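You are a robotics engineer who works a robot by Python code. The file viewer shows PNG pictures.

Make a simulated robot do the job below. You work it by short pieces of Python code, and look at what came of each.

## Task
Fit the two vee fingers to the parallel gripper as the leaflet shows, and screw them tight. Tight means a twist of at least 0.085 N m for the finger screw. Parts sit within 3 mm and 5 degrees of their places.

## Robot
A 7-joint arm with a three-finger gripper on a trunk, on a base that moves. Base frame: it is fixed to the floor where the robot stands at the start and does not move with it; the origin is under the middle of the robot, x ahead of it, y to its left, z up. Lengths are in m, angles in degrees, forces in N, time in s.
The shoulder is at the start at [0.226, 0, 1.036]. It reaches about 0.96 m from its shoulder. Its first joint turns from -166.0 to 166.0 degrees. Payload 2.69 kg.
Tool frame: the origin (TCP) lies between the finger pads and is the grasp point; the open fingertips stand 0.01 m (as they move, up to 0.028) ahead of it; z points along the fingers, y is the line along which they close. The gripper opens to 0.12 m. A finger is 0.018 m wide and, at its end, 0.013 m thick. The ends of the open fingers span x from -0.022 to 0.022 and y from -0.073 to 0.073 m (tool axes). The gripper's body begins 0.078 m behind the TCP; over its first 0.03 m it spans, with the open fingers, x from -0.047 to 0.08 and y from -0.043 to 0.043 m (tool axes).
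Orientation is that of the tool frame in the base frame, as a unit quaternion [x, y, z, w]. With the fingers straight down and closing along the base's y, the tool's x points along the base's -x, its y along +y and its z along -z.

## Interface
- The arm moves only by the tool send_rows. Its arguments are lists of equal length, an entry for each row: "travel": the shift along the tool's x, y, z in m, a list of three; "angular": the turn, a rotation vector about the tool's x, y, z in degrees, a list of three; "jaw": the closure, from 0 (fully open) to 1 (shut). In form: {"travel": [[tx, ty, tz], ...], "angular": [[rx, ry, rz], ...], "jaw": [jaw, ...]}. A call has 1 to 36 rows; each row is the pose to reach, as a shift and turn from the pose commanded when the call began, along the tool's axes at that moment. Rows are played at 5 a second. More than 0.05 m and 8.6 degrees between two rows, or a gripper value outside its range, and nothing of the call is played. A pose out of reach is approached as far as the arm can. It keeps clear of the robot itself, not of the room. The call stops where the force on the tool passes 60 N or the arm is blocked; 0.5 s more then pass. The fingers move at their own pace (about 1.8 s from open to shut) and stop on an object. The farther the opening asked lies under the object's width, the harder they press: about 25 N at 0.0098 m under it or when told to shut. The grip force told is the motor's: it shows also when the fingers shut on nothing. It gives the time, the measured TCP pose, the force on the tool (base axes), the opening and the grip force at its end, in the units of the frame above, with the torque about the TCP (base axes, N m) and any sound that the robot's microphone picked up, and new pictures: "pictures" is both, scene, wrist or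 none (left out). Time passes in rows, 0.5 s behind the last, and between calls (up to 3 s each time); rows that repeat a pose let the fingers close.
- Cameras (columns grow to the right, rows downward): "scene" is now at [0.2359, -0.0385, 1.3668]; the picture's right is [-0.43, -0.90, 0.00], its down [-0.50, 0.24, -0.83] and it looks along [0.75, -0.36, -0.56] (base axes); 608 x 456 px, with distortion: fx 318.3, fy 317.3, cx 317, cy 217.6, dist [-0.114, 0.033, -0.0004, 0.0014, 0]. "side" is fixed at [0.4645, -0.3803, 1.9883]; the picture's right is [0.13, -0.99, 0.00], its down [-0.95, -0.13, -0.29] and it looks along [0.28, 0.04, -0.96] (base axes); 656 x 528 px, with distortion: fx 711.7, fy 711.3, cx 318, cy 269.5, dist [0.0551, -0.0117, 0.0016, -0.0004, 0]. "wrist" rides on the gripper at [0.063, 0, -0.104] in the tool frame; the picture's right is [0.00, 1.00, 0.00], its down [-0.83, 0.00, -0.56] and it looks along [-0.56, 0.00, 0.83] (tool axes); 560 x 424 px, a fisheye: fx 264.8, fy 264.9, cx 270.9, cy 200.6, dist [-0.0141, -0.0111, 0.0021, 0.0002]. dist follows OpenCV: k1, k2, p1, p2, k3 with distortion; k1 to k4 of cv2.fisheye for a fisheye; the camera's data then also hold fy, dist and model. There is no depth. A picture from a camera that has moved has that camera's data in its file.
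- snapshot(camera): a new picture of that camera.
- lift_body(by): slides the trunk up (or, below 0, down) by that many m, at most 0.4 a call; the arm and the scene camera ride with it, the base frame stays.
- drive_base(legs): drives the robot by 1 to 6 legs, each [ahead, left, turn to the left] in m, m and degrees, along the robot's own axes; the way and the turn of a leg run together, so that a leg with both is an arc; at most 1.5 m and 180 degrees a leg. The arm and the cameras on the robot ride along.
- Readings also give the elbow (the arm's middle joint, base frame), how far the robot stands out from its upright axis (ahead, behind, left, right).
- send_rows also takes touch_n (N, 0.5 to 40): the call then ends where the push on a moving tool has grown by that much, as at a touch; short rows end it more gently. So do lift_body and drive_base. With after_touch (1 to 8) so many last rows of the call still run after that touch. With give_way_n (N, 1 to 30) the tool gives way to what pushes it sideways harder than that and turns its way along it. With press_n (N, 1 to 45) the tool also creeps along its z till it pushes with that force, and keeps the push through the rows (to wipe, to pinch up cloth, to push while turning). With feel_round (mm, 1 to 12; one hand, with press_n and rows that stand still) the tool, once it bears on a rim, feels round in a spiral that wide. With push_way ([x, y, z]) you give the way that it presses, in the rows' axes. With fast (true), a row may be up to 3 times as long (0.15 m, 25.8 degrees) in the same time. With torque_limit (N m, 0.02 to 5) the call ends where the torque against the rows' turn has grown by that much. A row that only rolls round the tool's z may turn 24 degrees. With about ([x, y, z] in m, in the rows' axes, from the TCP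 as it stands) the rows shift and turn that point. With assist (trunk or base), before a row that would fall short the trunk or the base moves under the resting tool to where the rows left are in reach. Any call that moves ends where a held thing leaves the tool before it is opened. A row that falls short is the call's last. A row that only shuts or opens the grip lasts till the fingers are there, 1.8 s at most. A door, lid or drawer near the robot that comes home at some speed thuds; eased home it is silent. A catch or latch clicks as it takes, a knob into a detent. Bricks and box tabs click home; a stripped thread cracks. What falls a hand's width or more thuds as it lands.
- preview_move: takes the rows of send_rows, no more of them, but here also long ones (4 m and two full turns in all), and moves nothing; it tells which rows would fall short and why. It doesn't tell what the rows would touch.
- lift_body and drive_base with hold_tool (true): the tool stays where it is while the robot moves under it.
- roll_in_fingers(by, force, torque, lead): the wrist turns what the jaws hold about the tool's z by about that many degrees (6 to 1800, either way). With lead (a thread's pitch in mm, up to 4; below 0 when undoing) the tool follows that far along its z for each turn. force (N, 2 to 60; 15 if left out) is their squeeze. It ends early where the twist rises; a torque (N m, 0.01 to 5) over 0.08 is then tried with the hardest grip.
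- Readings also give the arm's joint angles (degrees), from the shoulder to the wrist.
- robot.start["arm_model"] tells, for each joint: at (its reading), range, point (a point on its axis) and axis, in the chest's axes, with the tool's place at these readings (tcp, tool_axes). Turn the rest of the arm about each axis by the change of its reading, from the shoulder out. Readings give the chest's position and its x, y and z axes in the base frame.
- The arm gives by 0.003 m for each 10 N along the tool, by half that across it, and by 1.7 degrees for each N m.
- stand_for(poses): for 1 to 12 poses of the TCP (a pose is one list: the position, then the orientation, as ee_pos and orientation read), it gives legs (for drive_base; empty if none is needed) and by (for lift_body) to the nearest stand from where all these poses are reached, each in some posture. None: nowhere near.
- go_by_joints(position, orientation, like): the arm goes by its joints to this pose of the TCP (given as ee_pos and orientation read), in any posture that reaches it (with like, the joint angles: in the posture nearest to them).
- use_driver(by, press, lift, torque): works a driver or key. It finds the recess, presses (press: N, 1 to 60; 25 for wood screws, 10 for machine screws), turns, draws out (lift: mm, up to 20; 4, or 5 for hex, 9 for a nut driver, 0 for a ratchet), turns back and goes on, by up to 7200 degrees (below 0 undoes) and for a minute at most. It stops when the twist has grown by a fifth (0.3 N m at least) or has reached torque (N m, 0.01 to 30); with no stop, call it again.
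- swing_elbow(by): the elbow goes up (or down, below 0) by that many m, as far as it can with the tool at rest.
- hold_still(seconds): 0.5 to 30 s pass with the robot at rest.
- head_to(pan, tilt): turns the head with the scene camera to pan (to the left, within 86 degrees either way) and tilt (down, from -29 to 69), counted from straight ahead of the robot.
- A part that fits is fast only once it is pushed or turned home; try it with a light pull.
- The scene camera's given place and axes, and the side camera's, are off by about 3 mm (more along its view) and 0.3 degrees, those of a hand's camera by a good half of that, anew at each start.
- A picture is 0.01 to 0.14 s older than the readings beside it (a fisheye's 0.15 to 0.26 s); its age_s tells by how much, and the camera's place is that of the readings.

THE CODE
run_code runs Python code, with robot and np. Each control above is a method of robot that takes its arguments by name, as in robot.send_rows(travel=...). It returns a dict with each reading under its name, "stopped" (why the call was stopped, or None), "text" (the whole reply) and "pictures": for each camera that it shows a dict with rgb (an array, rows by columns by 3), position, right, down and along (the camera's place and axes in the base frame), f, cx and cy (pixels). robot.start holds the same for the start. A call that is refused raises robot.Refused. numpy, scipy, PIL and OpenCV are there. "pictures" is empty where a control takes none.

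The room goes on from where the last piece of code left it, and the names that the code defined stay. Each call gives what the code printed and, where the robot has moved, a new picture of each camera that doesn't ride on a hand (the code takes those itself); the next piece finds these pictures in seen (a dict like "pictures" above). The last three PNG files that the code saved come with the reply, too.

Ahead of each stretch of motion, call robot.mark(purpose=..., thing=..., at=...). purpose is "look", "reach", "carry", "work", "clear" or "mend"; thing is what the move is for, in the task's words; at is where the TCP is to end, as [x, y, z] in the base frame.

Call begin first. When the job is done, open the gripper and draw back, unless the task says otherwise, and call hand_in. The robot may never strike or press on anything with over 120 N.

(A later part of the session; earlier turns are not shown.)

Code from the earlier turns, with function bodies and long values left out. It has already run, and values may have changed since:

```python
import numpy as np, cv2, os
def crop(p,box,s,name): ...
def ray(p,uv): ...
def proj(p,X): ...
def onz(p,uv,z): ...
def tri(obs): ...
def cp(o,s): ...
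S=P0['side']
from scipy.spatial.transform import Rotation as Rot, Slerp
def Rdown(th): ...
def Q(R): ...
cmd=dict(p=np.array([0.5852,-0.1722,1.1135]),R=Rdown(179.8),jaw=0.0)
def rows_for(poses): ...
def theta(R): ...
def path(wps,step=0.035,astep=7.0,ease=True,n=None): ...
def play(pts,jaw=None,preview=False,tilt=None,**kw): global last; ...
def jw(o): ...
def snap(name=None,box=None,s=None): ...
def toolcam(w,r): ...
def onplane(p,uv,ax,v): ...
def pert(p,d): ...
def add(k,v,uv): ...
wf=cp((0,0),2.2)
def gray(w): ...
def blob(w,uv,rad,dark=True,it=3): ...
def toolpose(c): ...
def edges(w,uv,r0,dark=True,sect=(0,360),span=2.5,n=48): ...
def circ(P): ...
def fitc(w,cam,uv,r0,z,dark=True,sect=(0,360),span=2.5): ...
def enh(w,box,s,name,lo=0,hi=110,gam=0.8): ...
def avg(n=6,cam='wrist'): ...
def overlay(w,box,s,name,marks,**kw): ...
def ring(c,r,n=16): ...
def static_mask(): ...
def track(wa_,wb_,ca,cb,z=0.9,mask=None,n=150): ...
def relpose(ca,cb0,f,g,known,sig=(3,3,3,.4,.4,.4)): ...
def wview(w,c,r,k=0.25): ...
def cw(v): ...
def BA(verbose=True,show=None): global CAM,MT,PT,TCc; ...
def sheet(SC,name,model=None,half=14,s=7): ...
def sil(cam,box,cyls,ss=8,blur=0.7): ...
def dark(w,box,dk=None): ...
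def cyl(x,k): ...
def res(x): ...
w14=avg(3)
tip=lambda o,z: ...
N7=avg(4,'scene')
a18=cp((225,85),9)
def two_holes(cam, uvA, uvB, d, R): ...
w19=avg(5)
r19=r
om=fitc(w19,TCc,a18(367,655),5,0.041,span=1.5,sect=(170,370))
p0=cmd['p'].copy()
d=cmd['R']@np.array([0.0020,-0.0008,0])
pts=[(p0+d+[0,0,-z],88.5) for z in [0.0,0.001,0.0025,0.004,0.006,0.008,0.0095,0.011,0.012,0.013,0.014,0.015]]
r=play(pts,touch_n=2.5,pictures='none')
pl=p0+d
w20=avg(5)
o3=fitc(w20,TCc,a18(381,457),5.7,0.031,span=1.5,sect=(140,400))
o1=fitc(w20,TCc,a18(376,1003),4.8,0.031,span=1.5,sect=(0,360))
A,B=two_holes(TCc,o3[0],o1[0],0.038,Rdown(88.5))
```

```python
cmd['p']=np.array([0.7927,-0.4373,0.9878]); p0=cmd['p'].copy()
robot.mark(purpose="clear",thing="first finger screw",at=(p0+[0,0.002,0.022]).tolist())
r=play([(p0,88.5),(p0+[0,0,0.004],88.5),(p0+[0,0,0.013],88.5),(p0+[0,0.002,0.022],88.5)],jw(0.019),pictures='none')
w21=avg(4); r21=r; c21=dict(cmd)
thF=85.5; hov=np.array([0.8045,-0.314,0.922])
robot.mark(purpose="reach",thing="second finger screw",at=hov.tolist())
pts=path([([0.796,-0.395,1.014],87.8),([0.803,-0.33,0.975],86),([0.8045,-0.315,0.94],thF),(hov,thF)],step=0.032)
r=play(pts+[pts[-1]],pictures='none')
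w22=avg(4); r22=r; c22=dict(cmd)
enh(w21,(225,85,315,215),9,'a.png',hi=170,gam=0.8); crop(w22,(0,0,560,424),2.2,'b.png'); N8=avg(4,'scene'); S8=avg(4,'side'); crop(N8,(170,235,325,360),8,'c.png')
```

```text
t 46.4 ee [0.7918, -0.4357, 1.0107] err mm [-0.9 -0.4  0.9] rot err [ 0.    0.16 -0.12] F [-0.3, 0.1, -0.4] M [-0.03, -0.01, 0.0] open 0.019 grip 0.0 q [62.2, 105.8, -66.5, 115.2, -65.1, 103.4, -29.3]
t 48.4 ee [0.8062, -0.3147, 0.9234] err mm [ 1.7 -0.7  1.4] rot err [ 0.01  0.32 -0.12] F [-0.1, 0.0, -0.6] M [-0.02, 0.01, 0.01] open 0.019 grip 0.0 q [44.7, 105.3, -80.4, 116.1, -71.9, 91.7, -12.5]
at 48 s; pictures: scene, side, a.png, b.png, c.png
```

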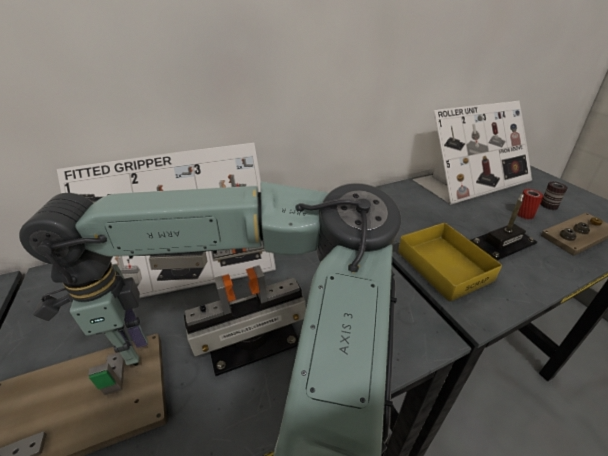

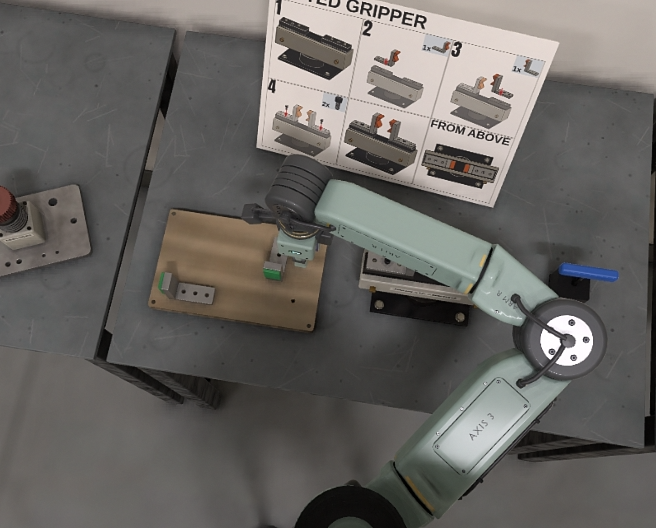

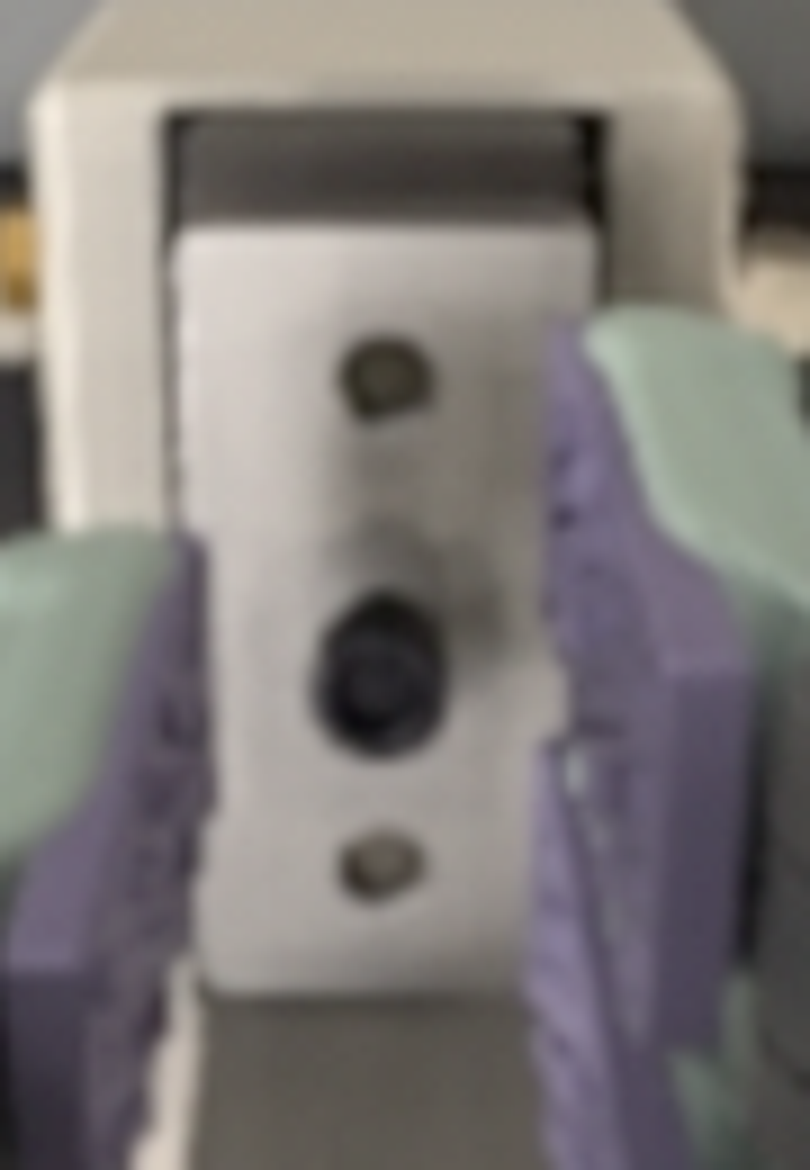

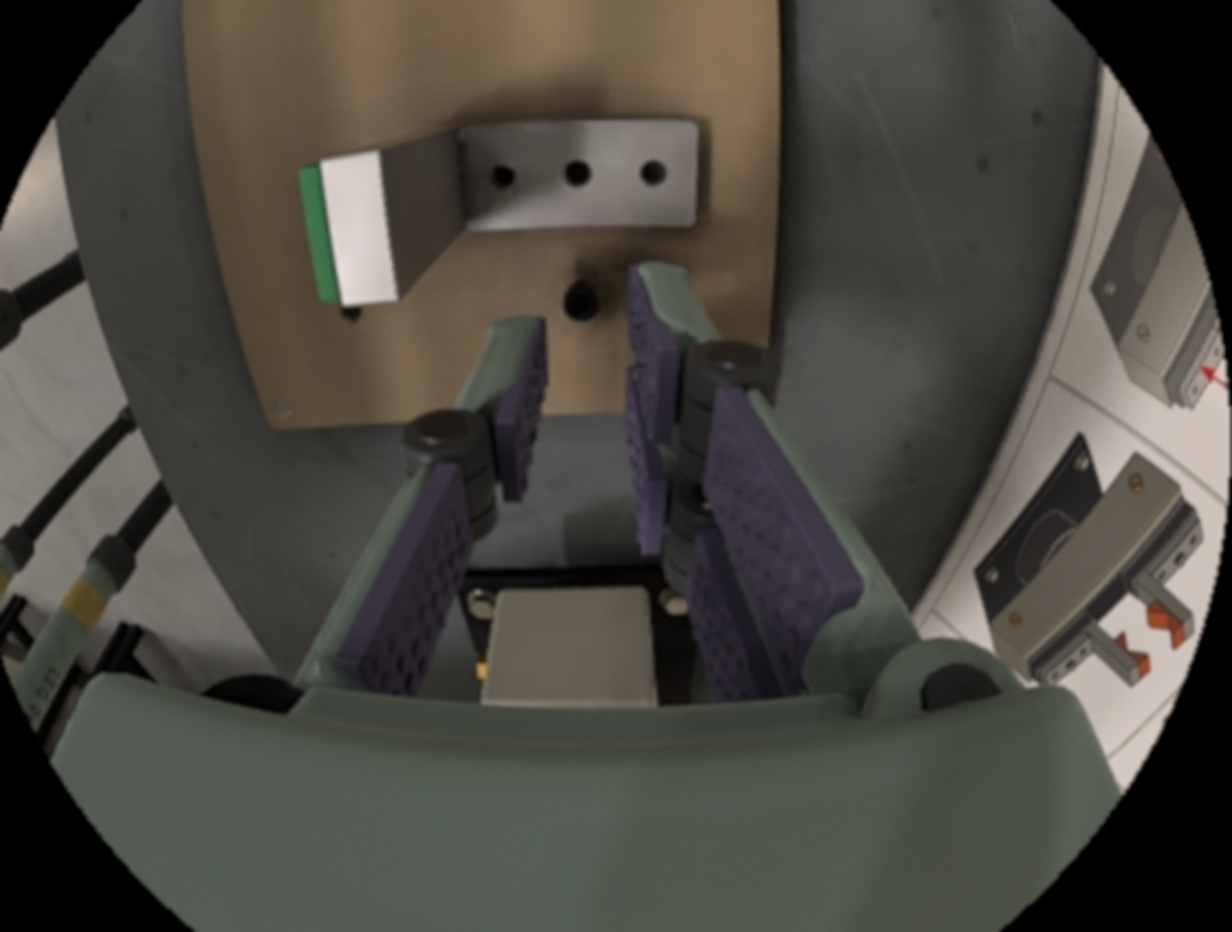

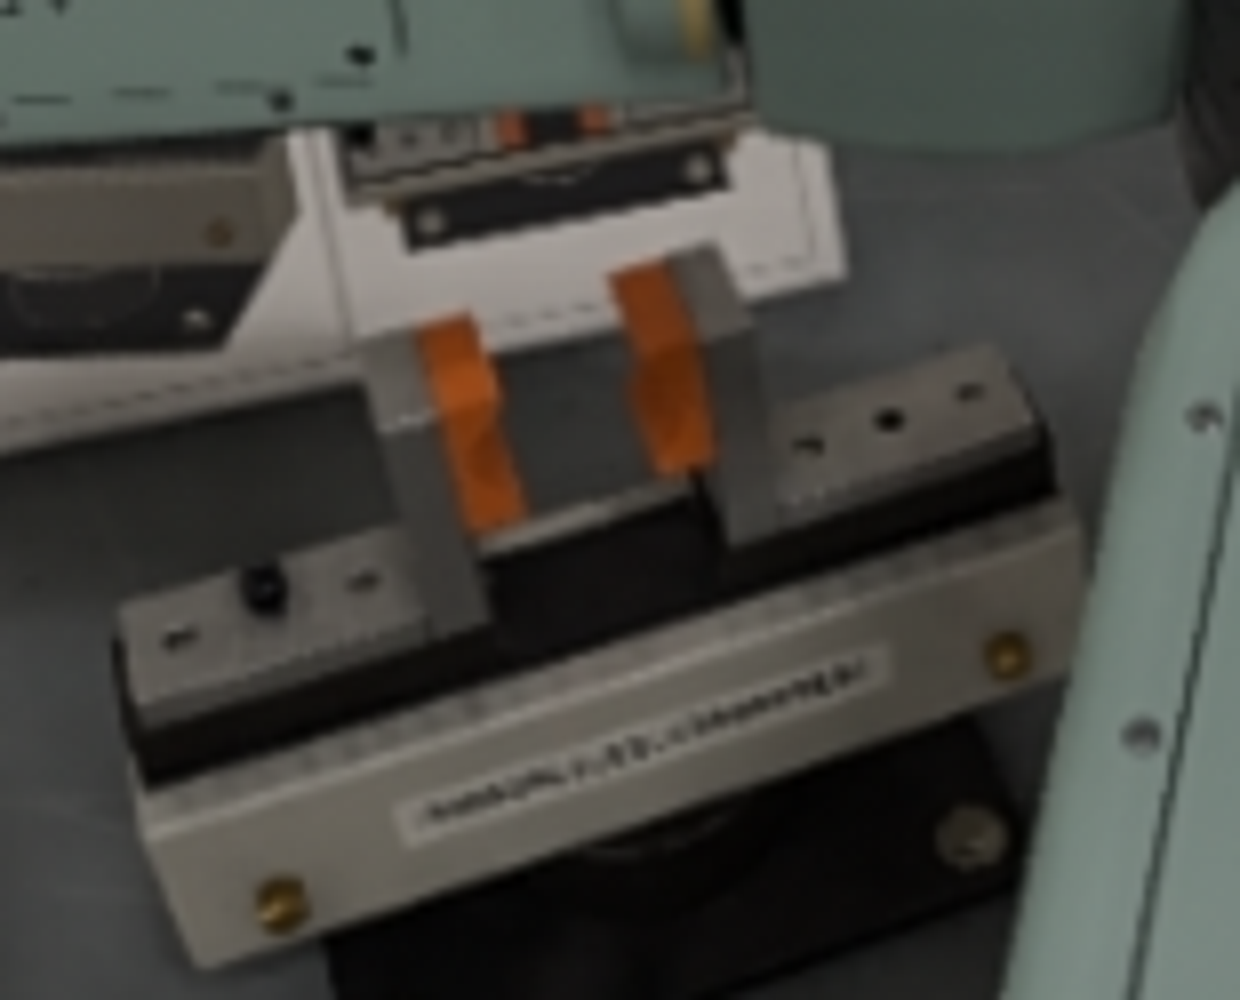

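```python
oa=fitc(w22,TCc,wf(503,177),5.2,0.047,span=1.8); ob=fitc(w22,TCc,wf(653,173),5.7,0.047,span=1.8); oc=fitc(w22,TCc,wf(577,174),5.7,0.047,span=1.8)
A,B=two_holes(TCc,oa[0],ob[0],0.038,Rdown(thF)); print(A,B); A2,B2=two_holes(TCc,oc[0],ob[0],0.019,Rdown(thF)); print(A2,B2)
zf=(A[2]+B[2])/2
os_=fitc(w22,TCc,wf(581,303),7.6,zf-0.0022,span=2,sect=(0,180)); print(os_)
overlay(w22,(225,60,315,190),9,'a.png',[(proj(TCc,ring(os_[1],os_[2]/2)),'red')],hi=120,gam=0.7)
```

```text
[ 0.0412 -0.022   0.0466] [0.0421 0.016  0.0466]
[ 0.0416 -0.003   0.0462] [0.0421 0.016  0.0462]
(array([263.7718, 138.1939]), array([ 0.0063, -0.0021,  0.0444]), np.float64(0.009474399403215893), np.float64(4.4469069662694454e-05))
at 48 s; pictures: a.png
```

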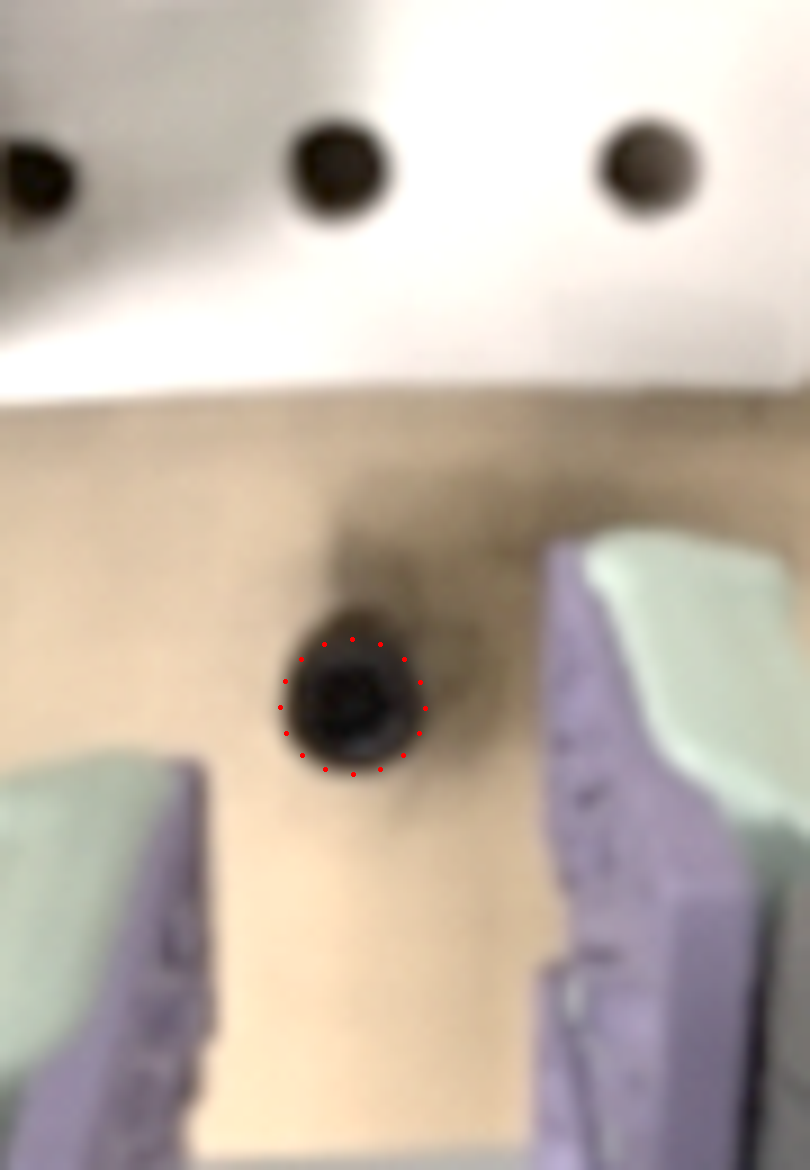

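```python
p0=cmd['p'].copy(); tg=p0+cmd['R']@np.array([-0.0002,-0.0008,0.0237])
robot.mark(purpose="reach",thing="second finger screw",at=tg.tolist())
r=play([(p0+(tg-p0)*a,thF) for a in [0.25,0.65,0.92,1]],pictures='none')
w23=avg(4); r23=r
oa=fitc(w23,TCc,proj(TCc,[0.0412,-0.021,0.023]),6.2,0.023,span=3); ob=fitc(w23,TCc,proj(TCc,[0.0421,0.017,0.023]),6.6,0.023,span=3)
A,B=two_holes(TCc,oa[0],ob[0],0.038,Rdown(thF)); print(A,B,oa[2:],ob[2:]); zf=(A[2]+B[2])/2
os_=fitc(w23,TCc,proj(TCc,[0.0065,-0.0005,0.0207]),8.8,zf-0.0022,span=3,sect=(0,180)); print(os_)
overlay(w23,(225,70,315,200),9,'a.png',[(proj(TCc,ring(os_[1],os_[2]/2)),'red'),(proj(TCc,tip(0.019,0.028)),'yellow')],hi=120,gam=0.7)
```

```text
t 49.4 ee [0.8039, -0.3136, 0.9] err mm [0.2 0.5 1.7] rot err [ 0.01  0.32 -0.12] F [0.3, -0.3, 0.1] M [-0.01, 0.03, -0.02] open 0.019 grip 0.1 q [44.8, 103.8, -82.9, 117.7, -74.3, 89.8, -11.8]
[ 0.0416 -0.0198  0.0238] [0.0424 0.0182 0.0238] (np.float64(0.005903991292295842), np.float64(8.894110174925053e-05)) (np.float64(0.006412610055922756), np.float64(8.042442070162608e-05))
(array([266.9279, 152.9855]), array([ 0.0066, -0.    ,  0.0216]), np.float64(0.009559709494094454), np.float64(0.00010963639620703054))
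at 49 s; pictures: scene, side, a.png
```

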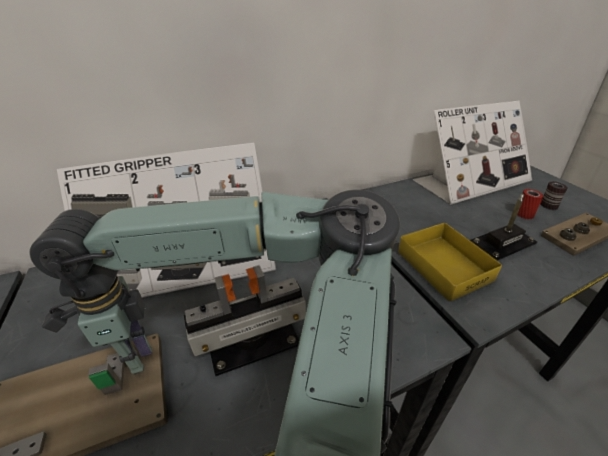

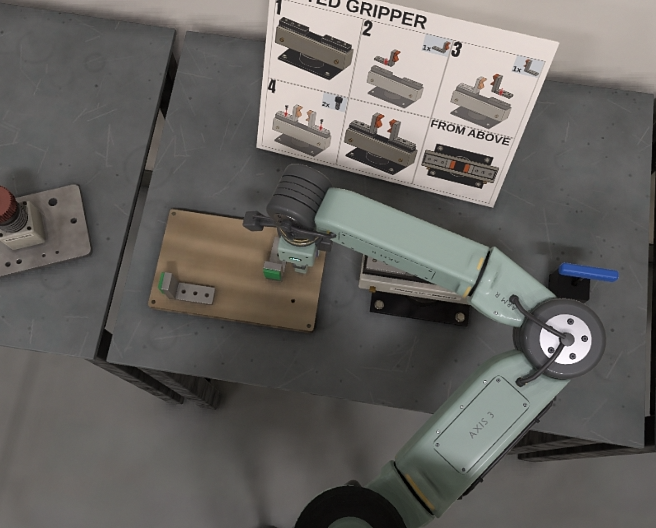

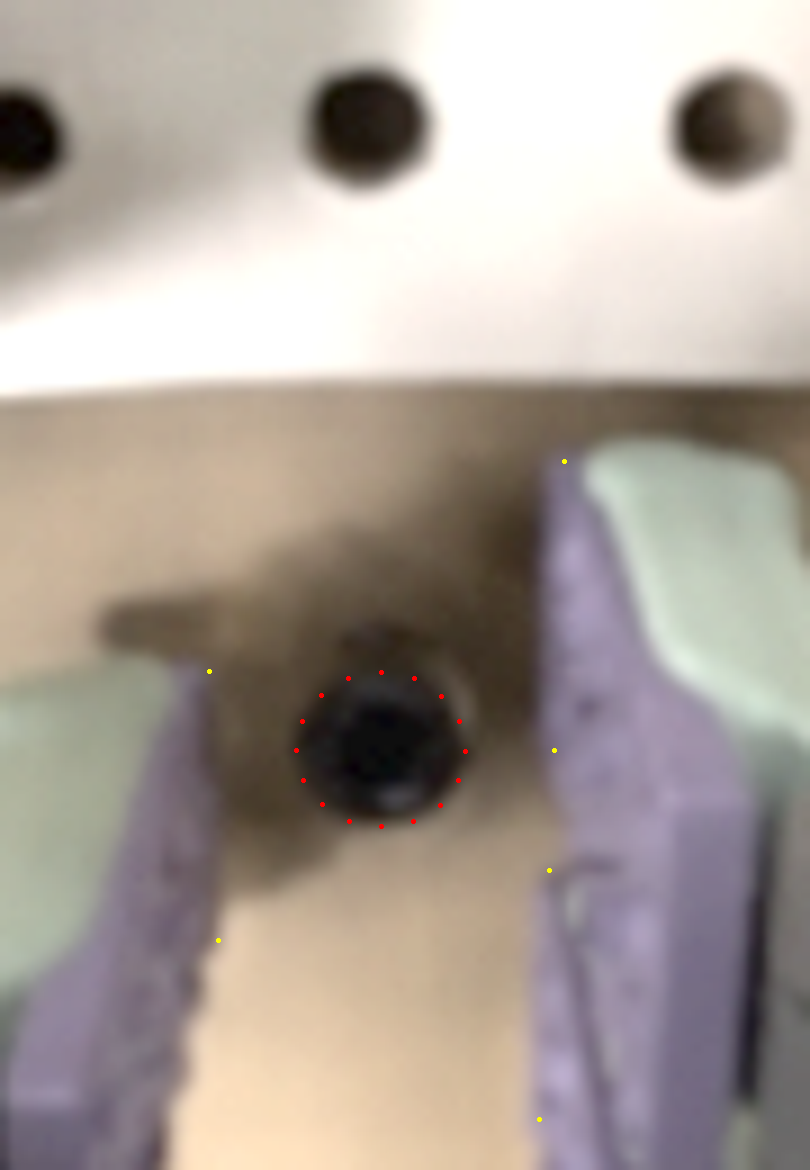

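```python
tg=cmd['p']+cmd['R']@np.array([0.0,0.0003,0.0006])
robot.mark(purpose="reach",thing="second finger screw",at=tg.tolist())
r=play([(tg,thF)]*3,[jw(0.015),jw(0.012),1.0],pictures='none')
w24=avg(4)
enh(w24,(225,70,315,200),9,'a.png',hi=120,gam=0.7)
if 0.0085<r['opening']<0.011:
    tg=np.array([0.7886,-0.5864,1.012]); p0=cmd['p'].copy()
    robot.mark(purpose="carry",thing="second finger screw",at=tg.tolist())
    up=[(p0+[0,0,d],thF) for d in [0.004,0.012,0.027]]
    sv=dict(cmd); cmd['p']=up[-1][0]
    rest=path([(p0+[-0.001,-0.012,0.085],86),([0.797,-0.40,1.055],87),([0.791,-0.50,1.072],88),([0.789,-0.575,1.066],88.4),([0.7886,-0.5864,1.035],88.5),(tg,88.5)],step=0.033,ease=False)
    cmd.update(sv)
    rest=rest[:-1]+[((rest[-2][0]*0.4+tg*0.6),88.5),((rest[-2][0]*0.1+tg*0.9),88.5),(tg,88.5),(tg,88.5)]
    print(np.array([p for p,t in rest]))
    r=play(up+rest,pictures='none')
    w25=avg(5); r25=r; c25=dict(cmd)
    enh(w25,(225,85,315,215),9,'b.png',hi=170,gam=0.8); crop(w25,(0,0,560,424),2.2,'c.png')
```

```text
t 50.8 ee [0.8036, -0.314, 0.8987] err mm [-0.4  0.2  1. ] rot err [ 0.01  0.32 -0.12] F [0.3, 0.1, 0.6] M [-0.01, 0.04, 0.03] open 0.0099 grip 24.9 q [44.8, 103.7, -83.0, 117.7, -74.4, 89.7, -11.7]
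[[ 0.8037 -0.318   0.9552]
 [ 0.8029 -0.3269  0.9846]
 [ 0.8016 -0.3426  1.0109]
 [ 0.7998 -0.3639  1.0331]
 [ 0.7978 -0.3891  1.0504]
 [ 0.7957 -0.4181  1.0603]
 [ 0.7937 -0.4481  1.067 ]
 [ 0.7919 -0.4786  1.071 ]
 [ 0.7907 -0.5093  1.0719]
 [ 0.7899 -0.54    1.0707]
 [ 0.7891 -0.5706  1.0672]
 [ 0.7886 -0.5856  1.0427]
 [ 0.7886 -0.5861  1.0243]
 [ 0.7886 -0.5863  1.0151]
 [ 0.7886 -0.5864  1.012 ]
 [ 0.7886 -0.5864  1.012 ]]
t 54.9 ee [0.7878, -0.5861, 1.013] err mm [-0.8  0.3  1. ] rot err [ 0.16 -0.   -0.12] F [0.0, 0.0, -1.1] M [0.0, -0.05, 0.04] open 0.0099 grip 25.6 q [81.1, 107.6, -69.4, 110.0, -65.8, 102.1, -53.9]
at 55 s; pictures: scene, side, a.png, b.png, c.png
```

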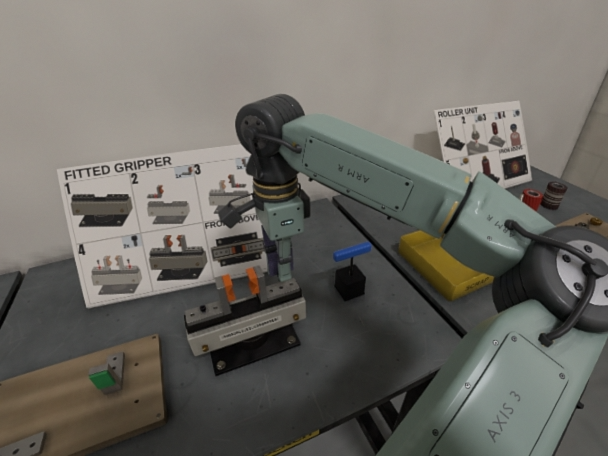

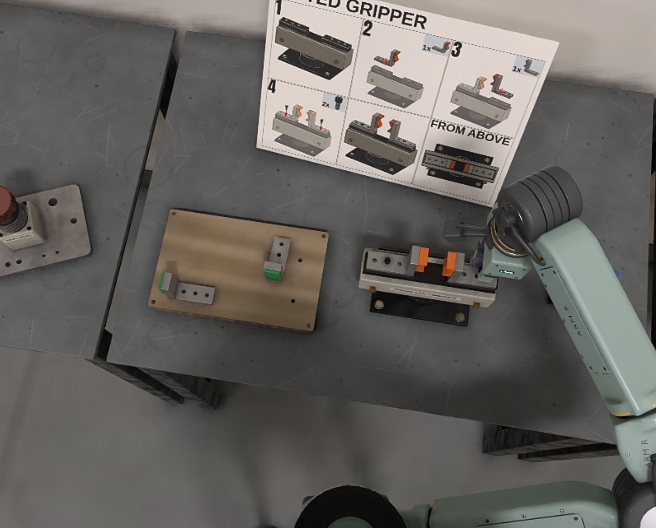

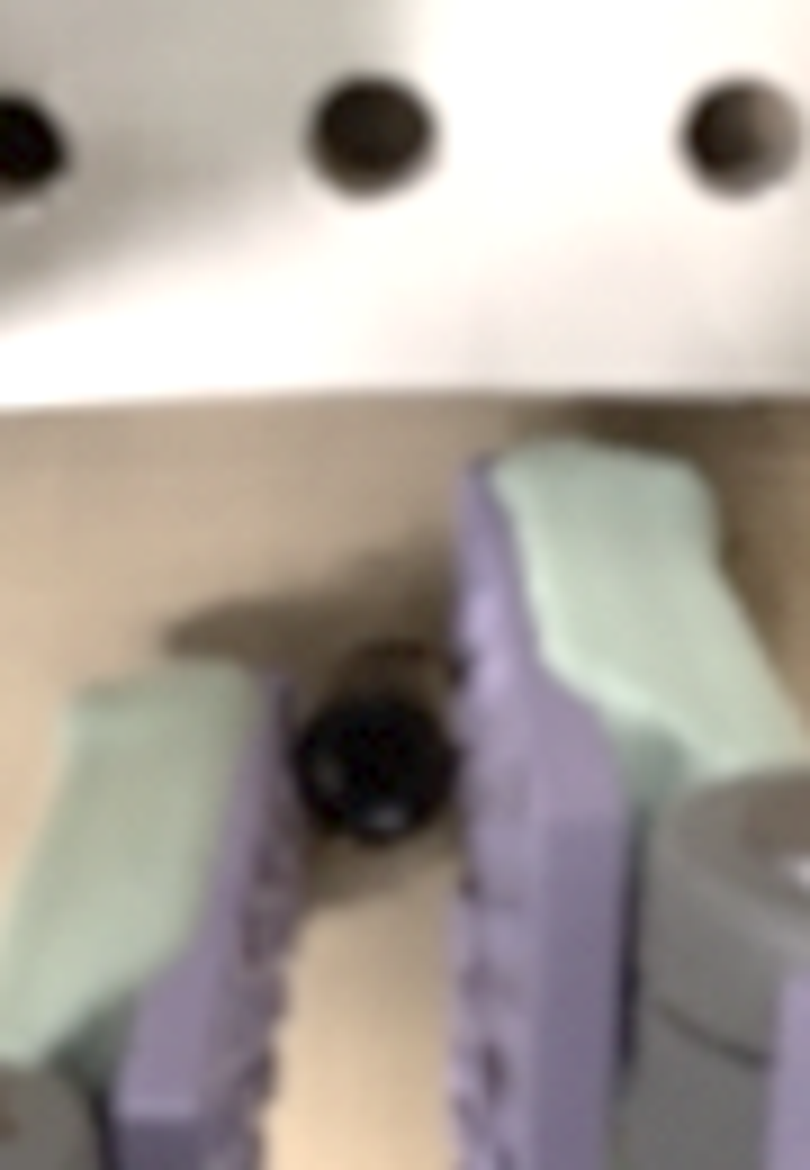

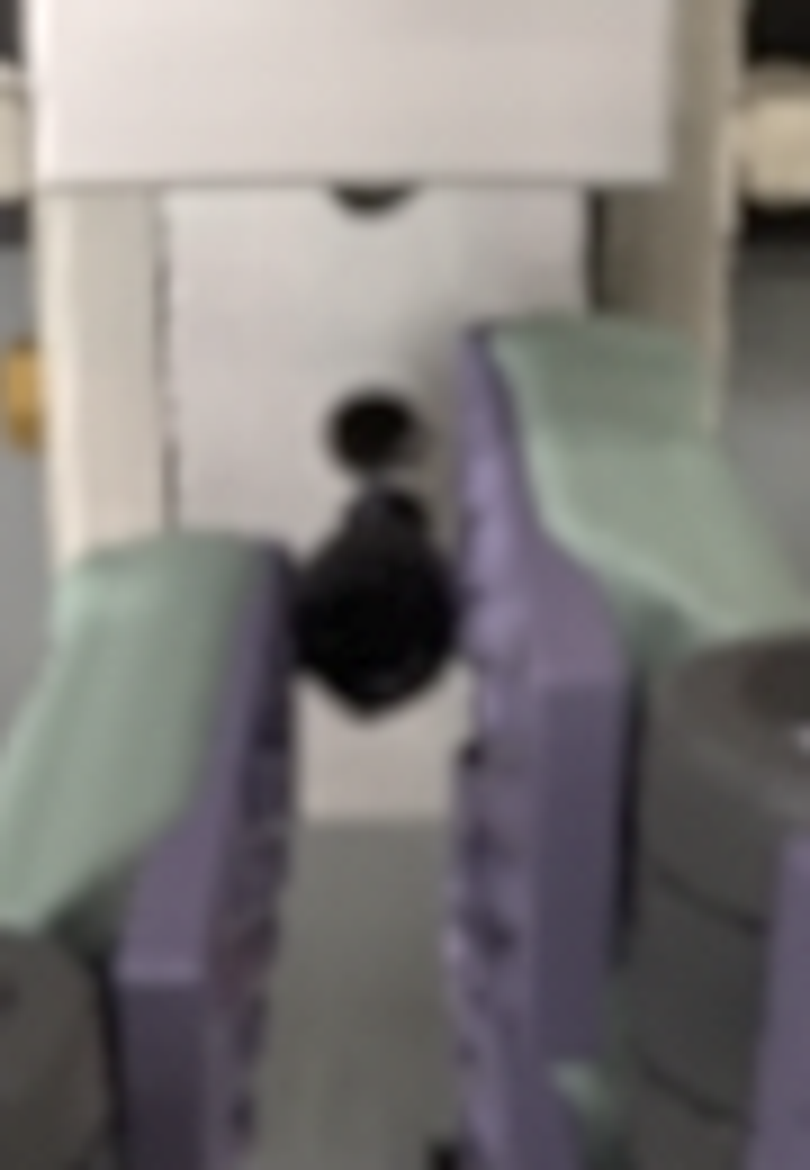

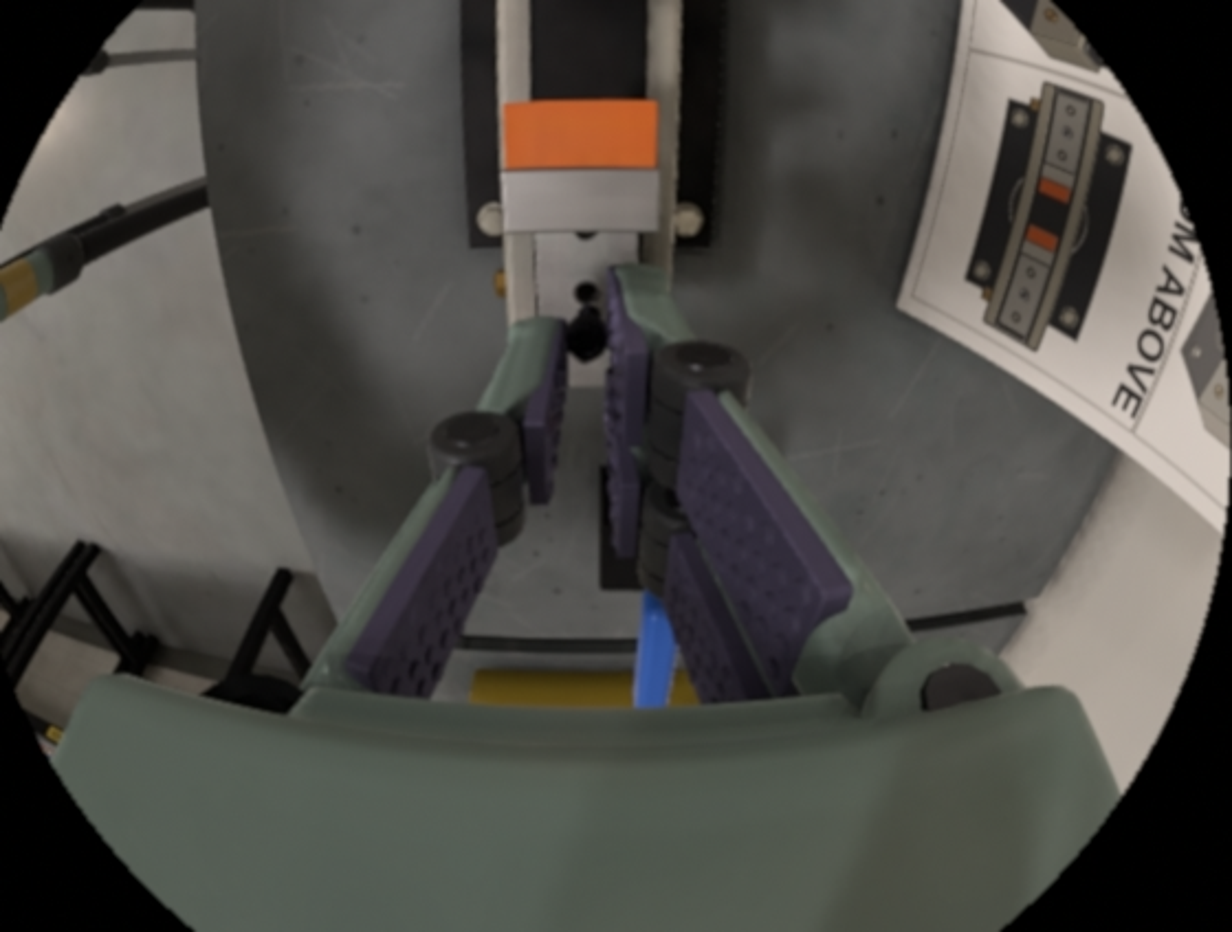

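```python
zf=0.0555
oh=fitc(w25,TCc,a18(372,430),4.7,zf,span=1.6,sect=(120,420)); print('hole',oh)
print('head',fitc(w24,TCc,cp((225,70),9)(374,768),8.7,0.0208,sect=(30,150),span=2.))
for z in [0.037,0.038]: print('tip',fitc(w25,TCc,a18(386,525),4.3,z,sect=(185,355),span=1.6))
print('h1 edge',onz(TCc,a18(372,214),zf),'foot end',onz(TCc,a18(372,822),zf))
```

```text
hole (array([265.8958, 132.7975]), array([ 0.0059, -0.0009,  0.0555]), np.float64(0.006318422394579637), np.float64(0.00010654429869017492))
head (array([265.7682, 156.1592]), array([ 0.0052, -0.0006,  0.0208]), np.float64(0.008930298289483279), np.float64(0.00020045167921323078))
tip (array([267.3669, 143.6811]), array([0.0057, 0.0001, 0.037 ]), np.float64(0.005881174928077235), np.float64(8.798644260338424e-05))
tip (array([267.3647, 143.6919]), array([0.0053, 0.0001, 0.038 ]), np.float64(0.005936826167747102), np.float64(8.921670346428528e-05))
h1 edge [ 0.0218 -0.001   0.0555] foot end [-0.0249 -0.0009  0.0555]
at 55 s; pictures: none, as the robot has not moved
```

```python
p0=cmd['p'].copy(); d=cmd['R']@np.array([0.0002,-0.0006,0]); 
robot.mark(purpose="carry",thing="second finger screw",at=(p0+d+[0,0,-0.025]).tolist())
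r=play([(p0+d+[0,0,-z],88.5) for z in [0.004,0.010,0.0135,0.0145]],pictures='none')
w26=avg(5); r26=r; c26=dict(cmd)
enh(w26,(225,85,315,215),9,'a.png',hi=170,gam=0.8)
```

```text
t 56.0 ee [0.788, -0.5849, 0.9993] err mm [-0.   1.3  1.8] rot err [ 0.16 -0.   -0.12] F [0.0, -0.5, -1.5] M [0.01, 0.0, -0.02] open 0.0099 grip 25.2 q [81.4, 106.6, -70.5, 111.4, -66.9, 101.1, -53.5]
at 56 s; pictures: scene, side, a.png
```

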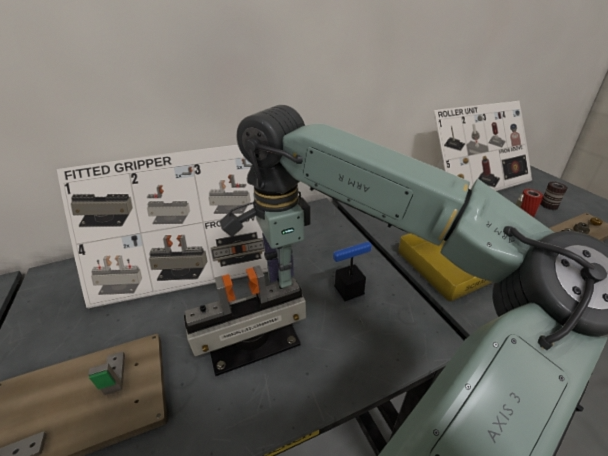

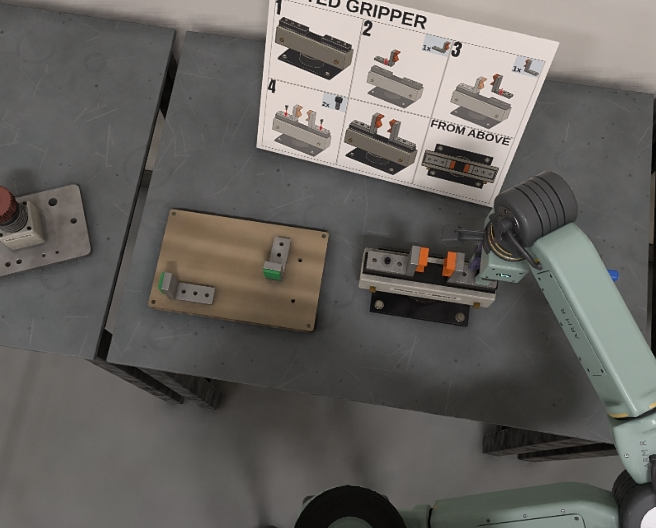

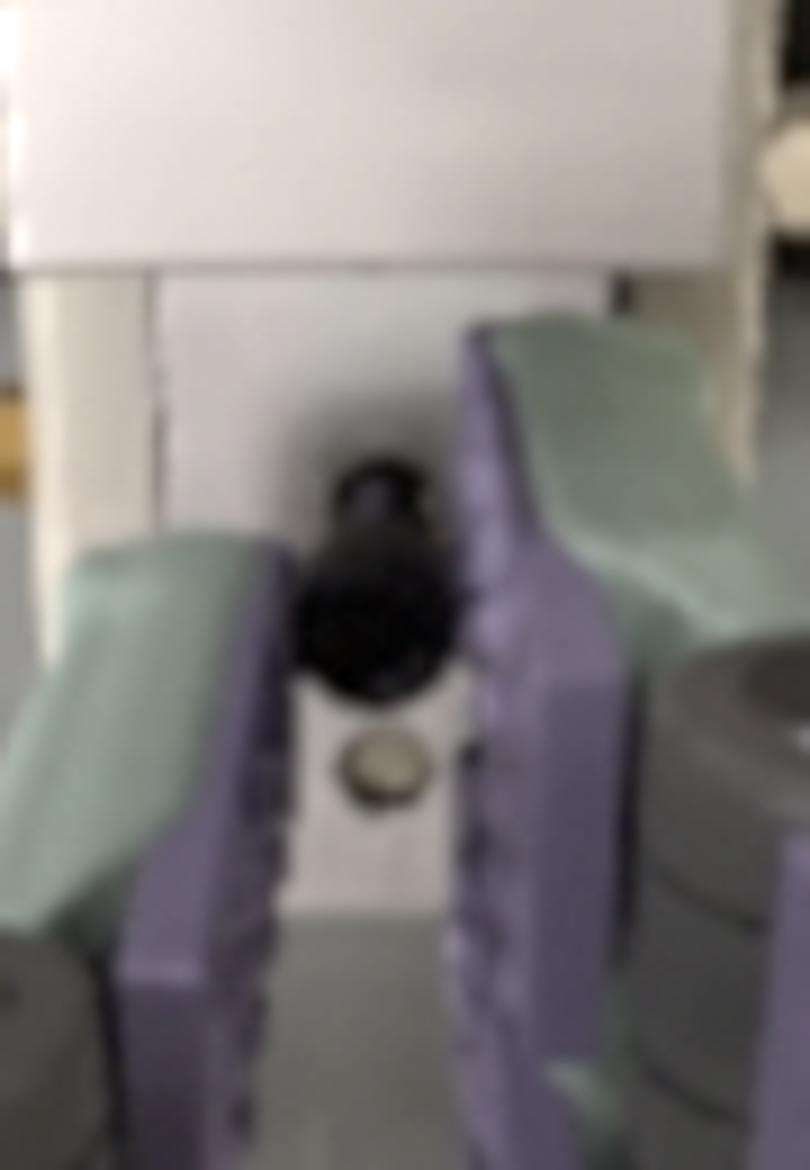

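```python
zf=0.041
o3=fitc(w26,TCc,a18(384,768),4.8,zf,span=1.4); om=fitc(w26,TCc,a18(383,505),5.2,zf,span=1.5,sect=(175,365)); print(o3,om,sep='\n')
hx=o3[1][0]+0.019; hy=(o3[1][1]+om[1][1])/2; print(hx,hy)
dd=np.array([hx-0.0055,hy+0.0001,0]); print(dd)
if np.abs(dd).max()<0.002:
    p0=cmd['p'].copy(); d=cmd['R']@dd
    pts=[(p0+d+[0,0,-z],88.5) for z in [0.001,0.0025,0.004,0.006,0.008,0.0095,0.011,0.012,0.013,0.014,0.015]]
    r=play(pts,touch_n=2.5,pictures='none'); pr=p0+d; print(pr)
    w27=avg(5); r27=r
    enh(w27,(225,85,315,215),9,'a.png',hi=170,gam=0.8)
```

```text
(array([267.2353, 170.0606]), array([-0.0131,  0.    ,  0.041 ]), np.float64(0.006550401135768114), np.float64(0.00010721074821515192))
(array([266.9062, 140.3228]), array([ 0.0063, -0.0002,  0.041 ]), np.float64(0.006407585062975806), np.float64(0.00018840337726809244))
0.005908663073786902 -8.203711747868806e-05
[0.0004 0.     0.    ]
STOPPED stopped in row 8: the force on the tool changed by as much as was asked; the commanded pose now lies on the row's line, as far along as the tool got
t 58.1 ee [0.7878, -0.5857, 0.9886] err mm [0. 0. 0.] rot err [ 0.16 -0.   -0.12] F [-0.1, -0.8, 1.3] M [0.01, -0.03, 0.02] open 0.0099 grip 24.3 q [81.5, 105.9, -71.5, 112.2, -67.9, 100.3, -53.3]
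[ 0.788  -0.5858  0.9975]
at 58 s; pictures: scene, side, a.png
```

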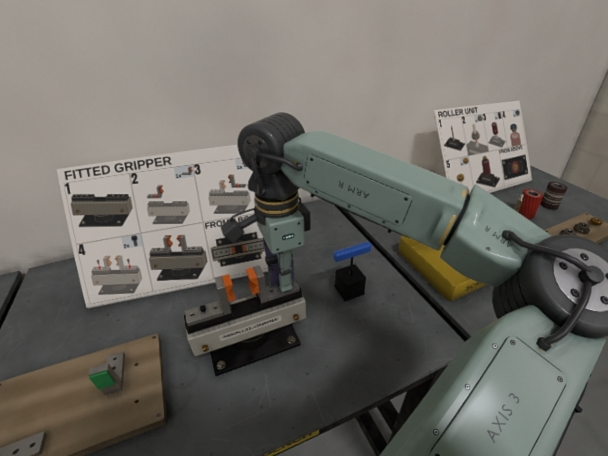

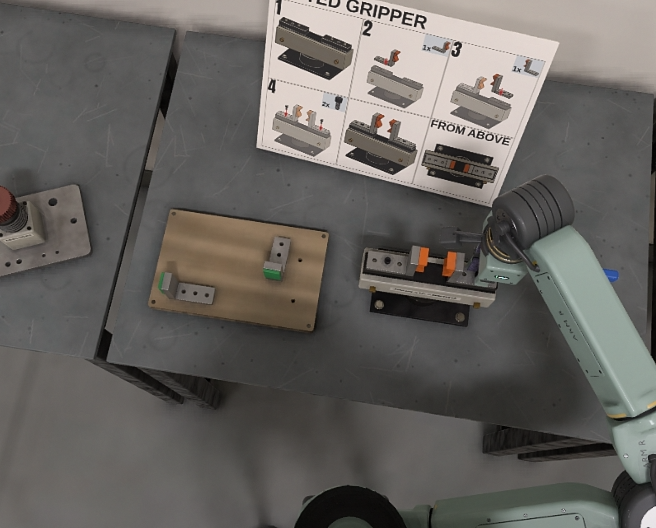

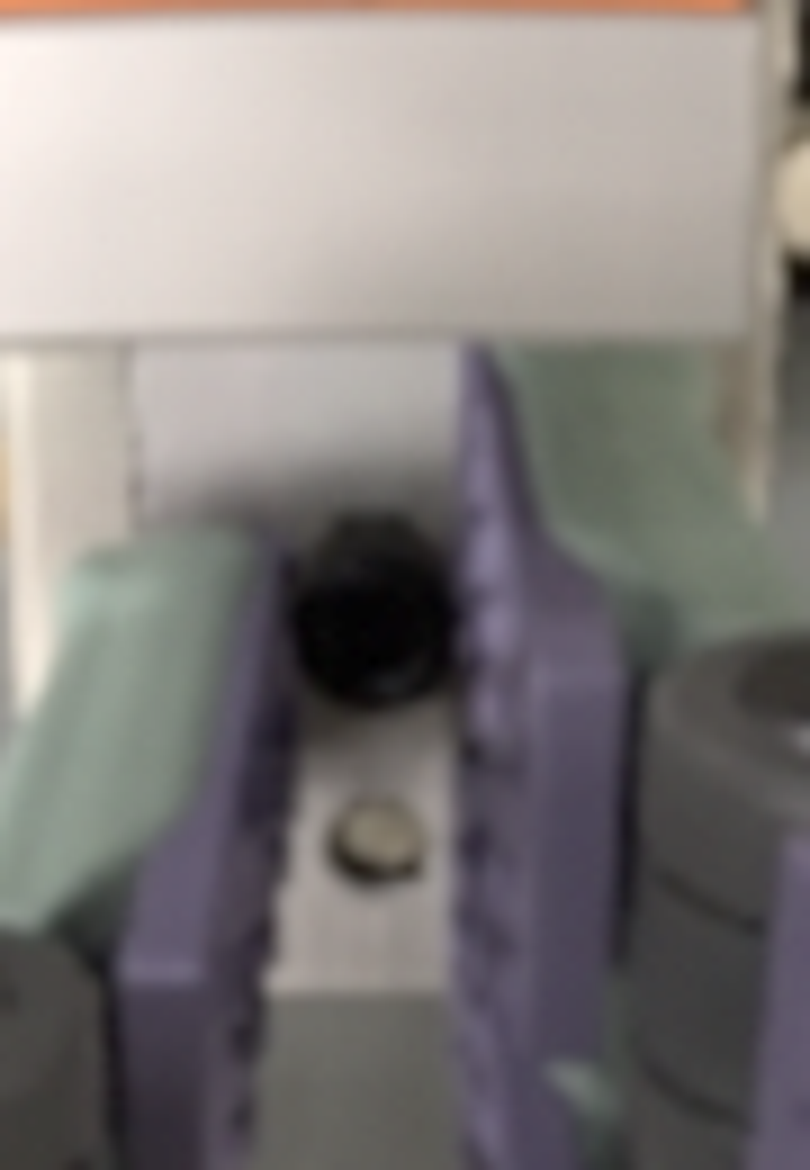

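```python
cmd['p']=np.array([0.788,-0.5858,0.9878])
print(fitc(w27,TCc,a18(378,840),5,0.031,span=1.4))
enh(N7,(320,230,385,310),13,'a.png',hi=150,gam=0.7)
enh(S,(535,250,630,320),12,'b.png',hi=200,gam=0.7)
enh(w14,(255,205,325,325),9,'c.png',hi=170,gam=0.7)
```

```text
(array([266.3686, 178.1026]), array([-0.0132, -0.0004,  0.031 ]), np.float64(0.006771951940534838), np.float64(9.374690142915333e-05))
at 58 s; pictures: a.png, b.png, c.png
```

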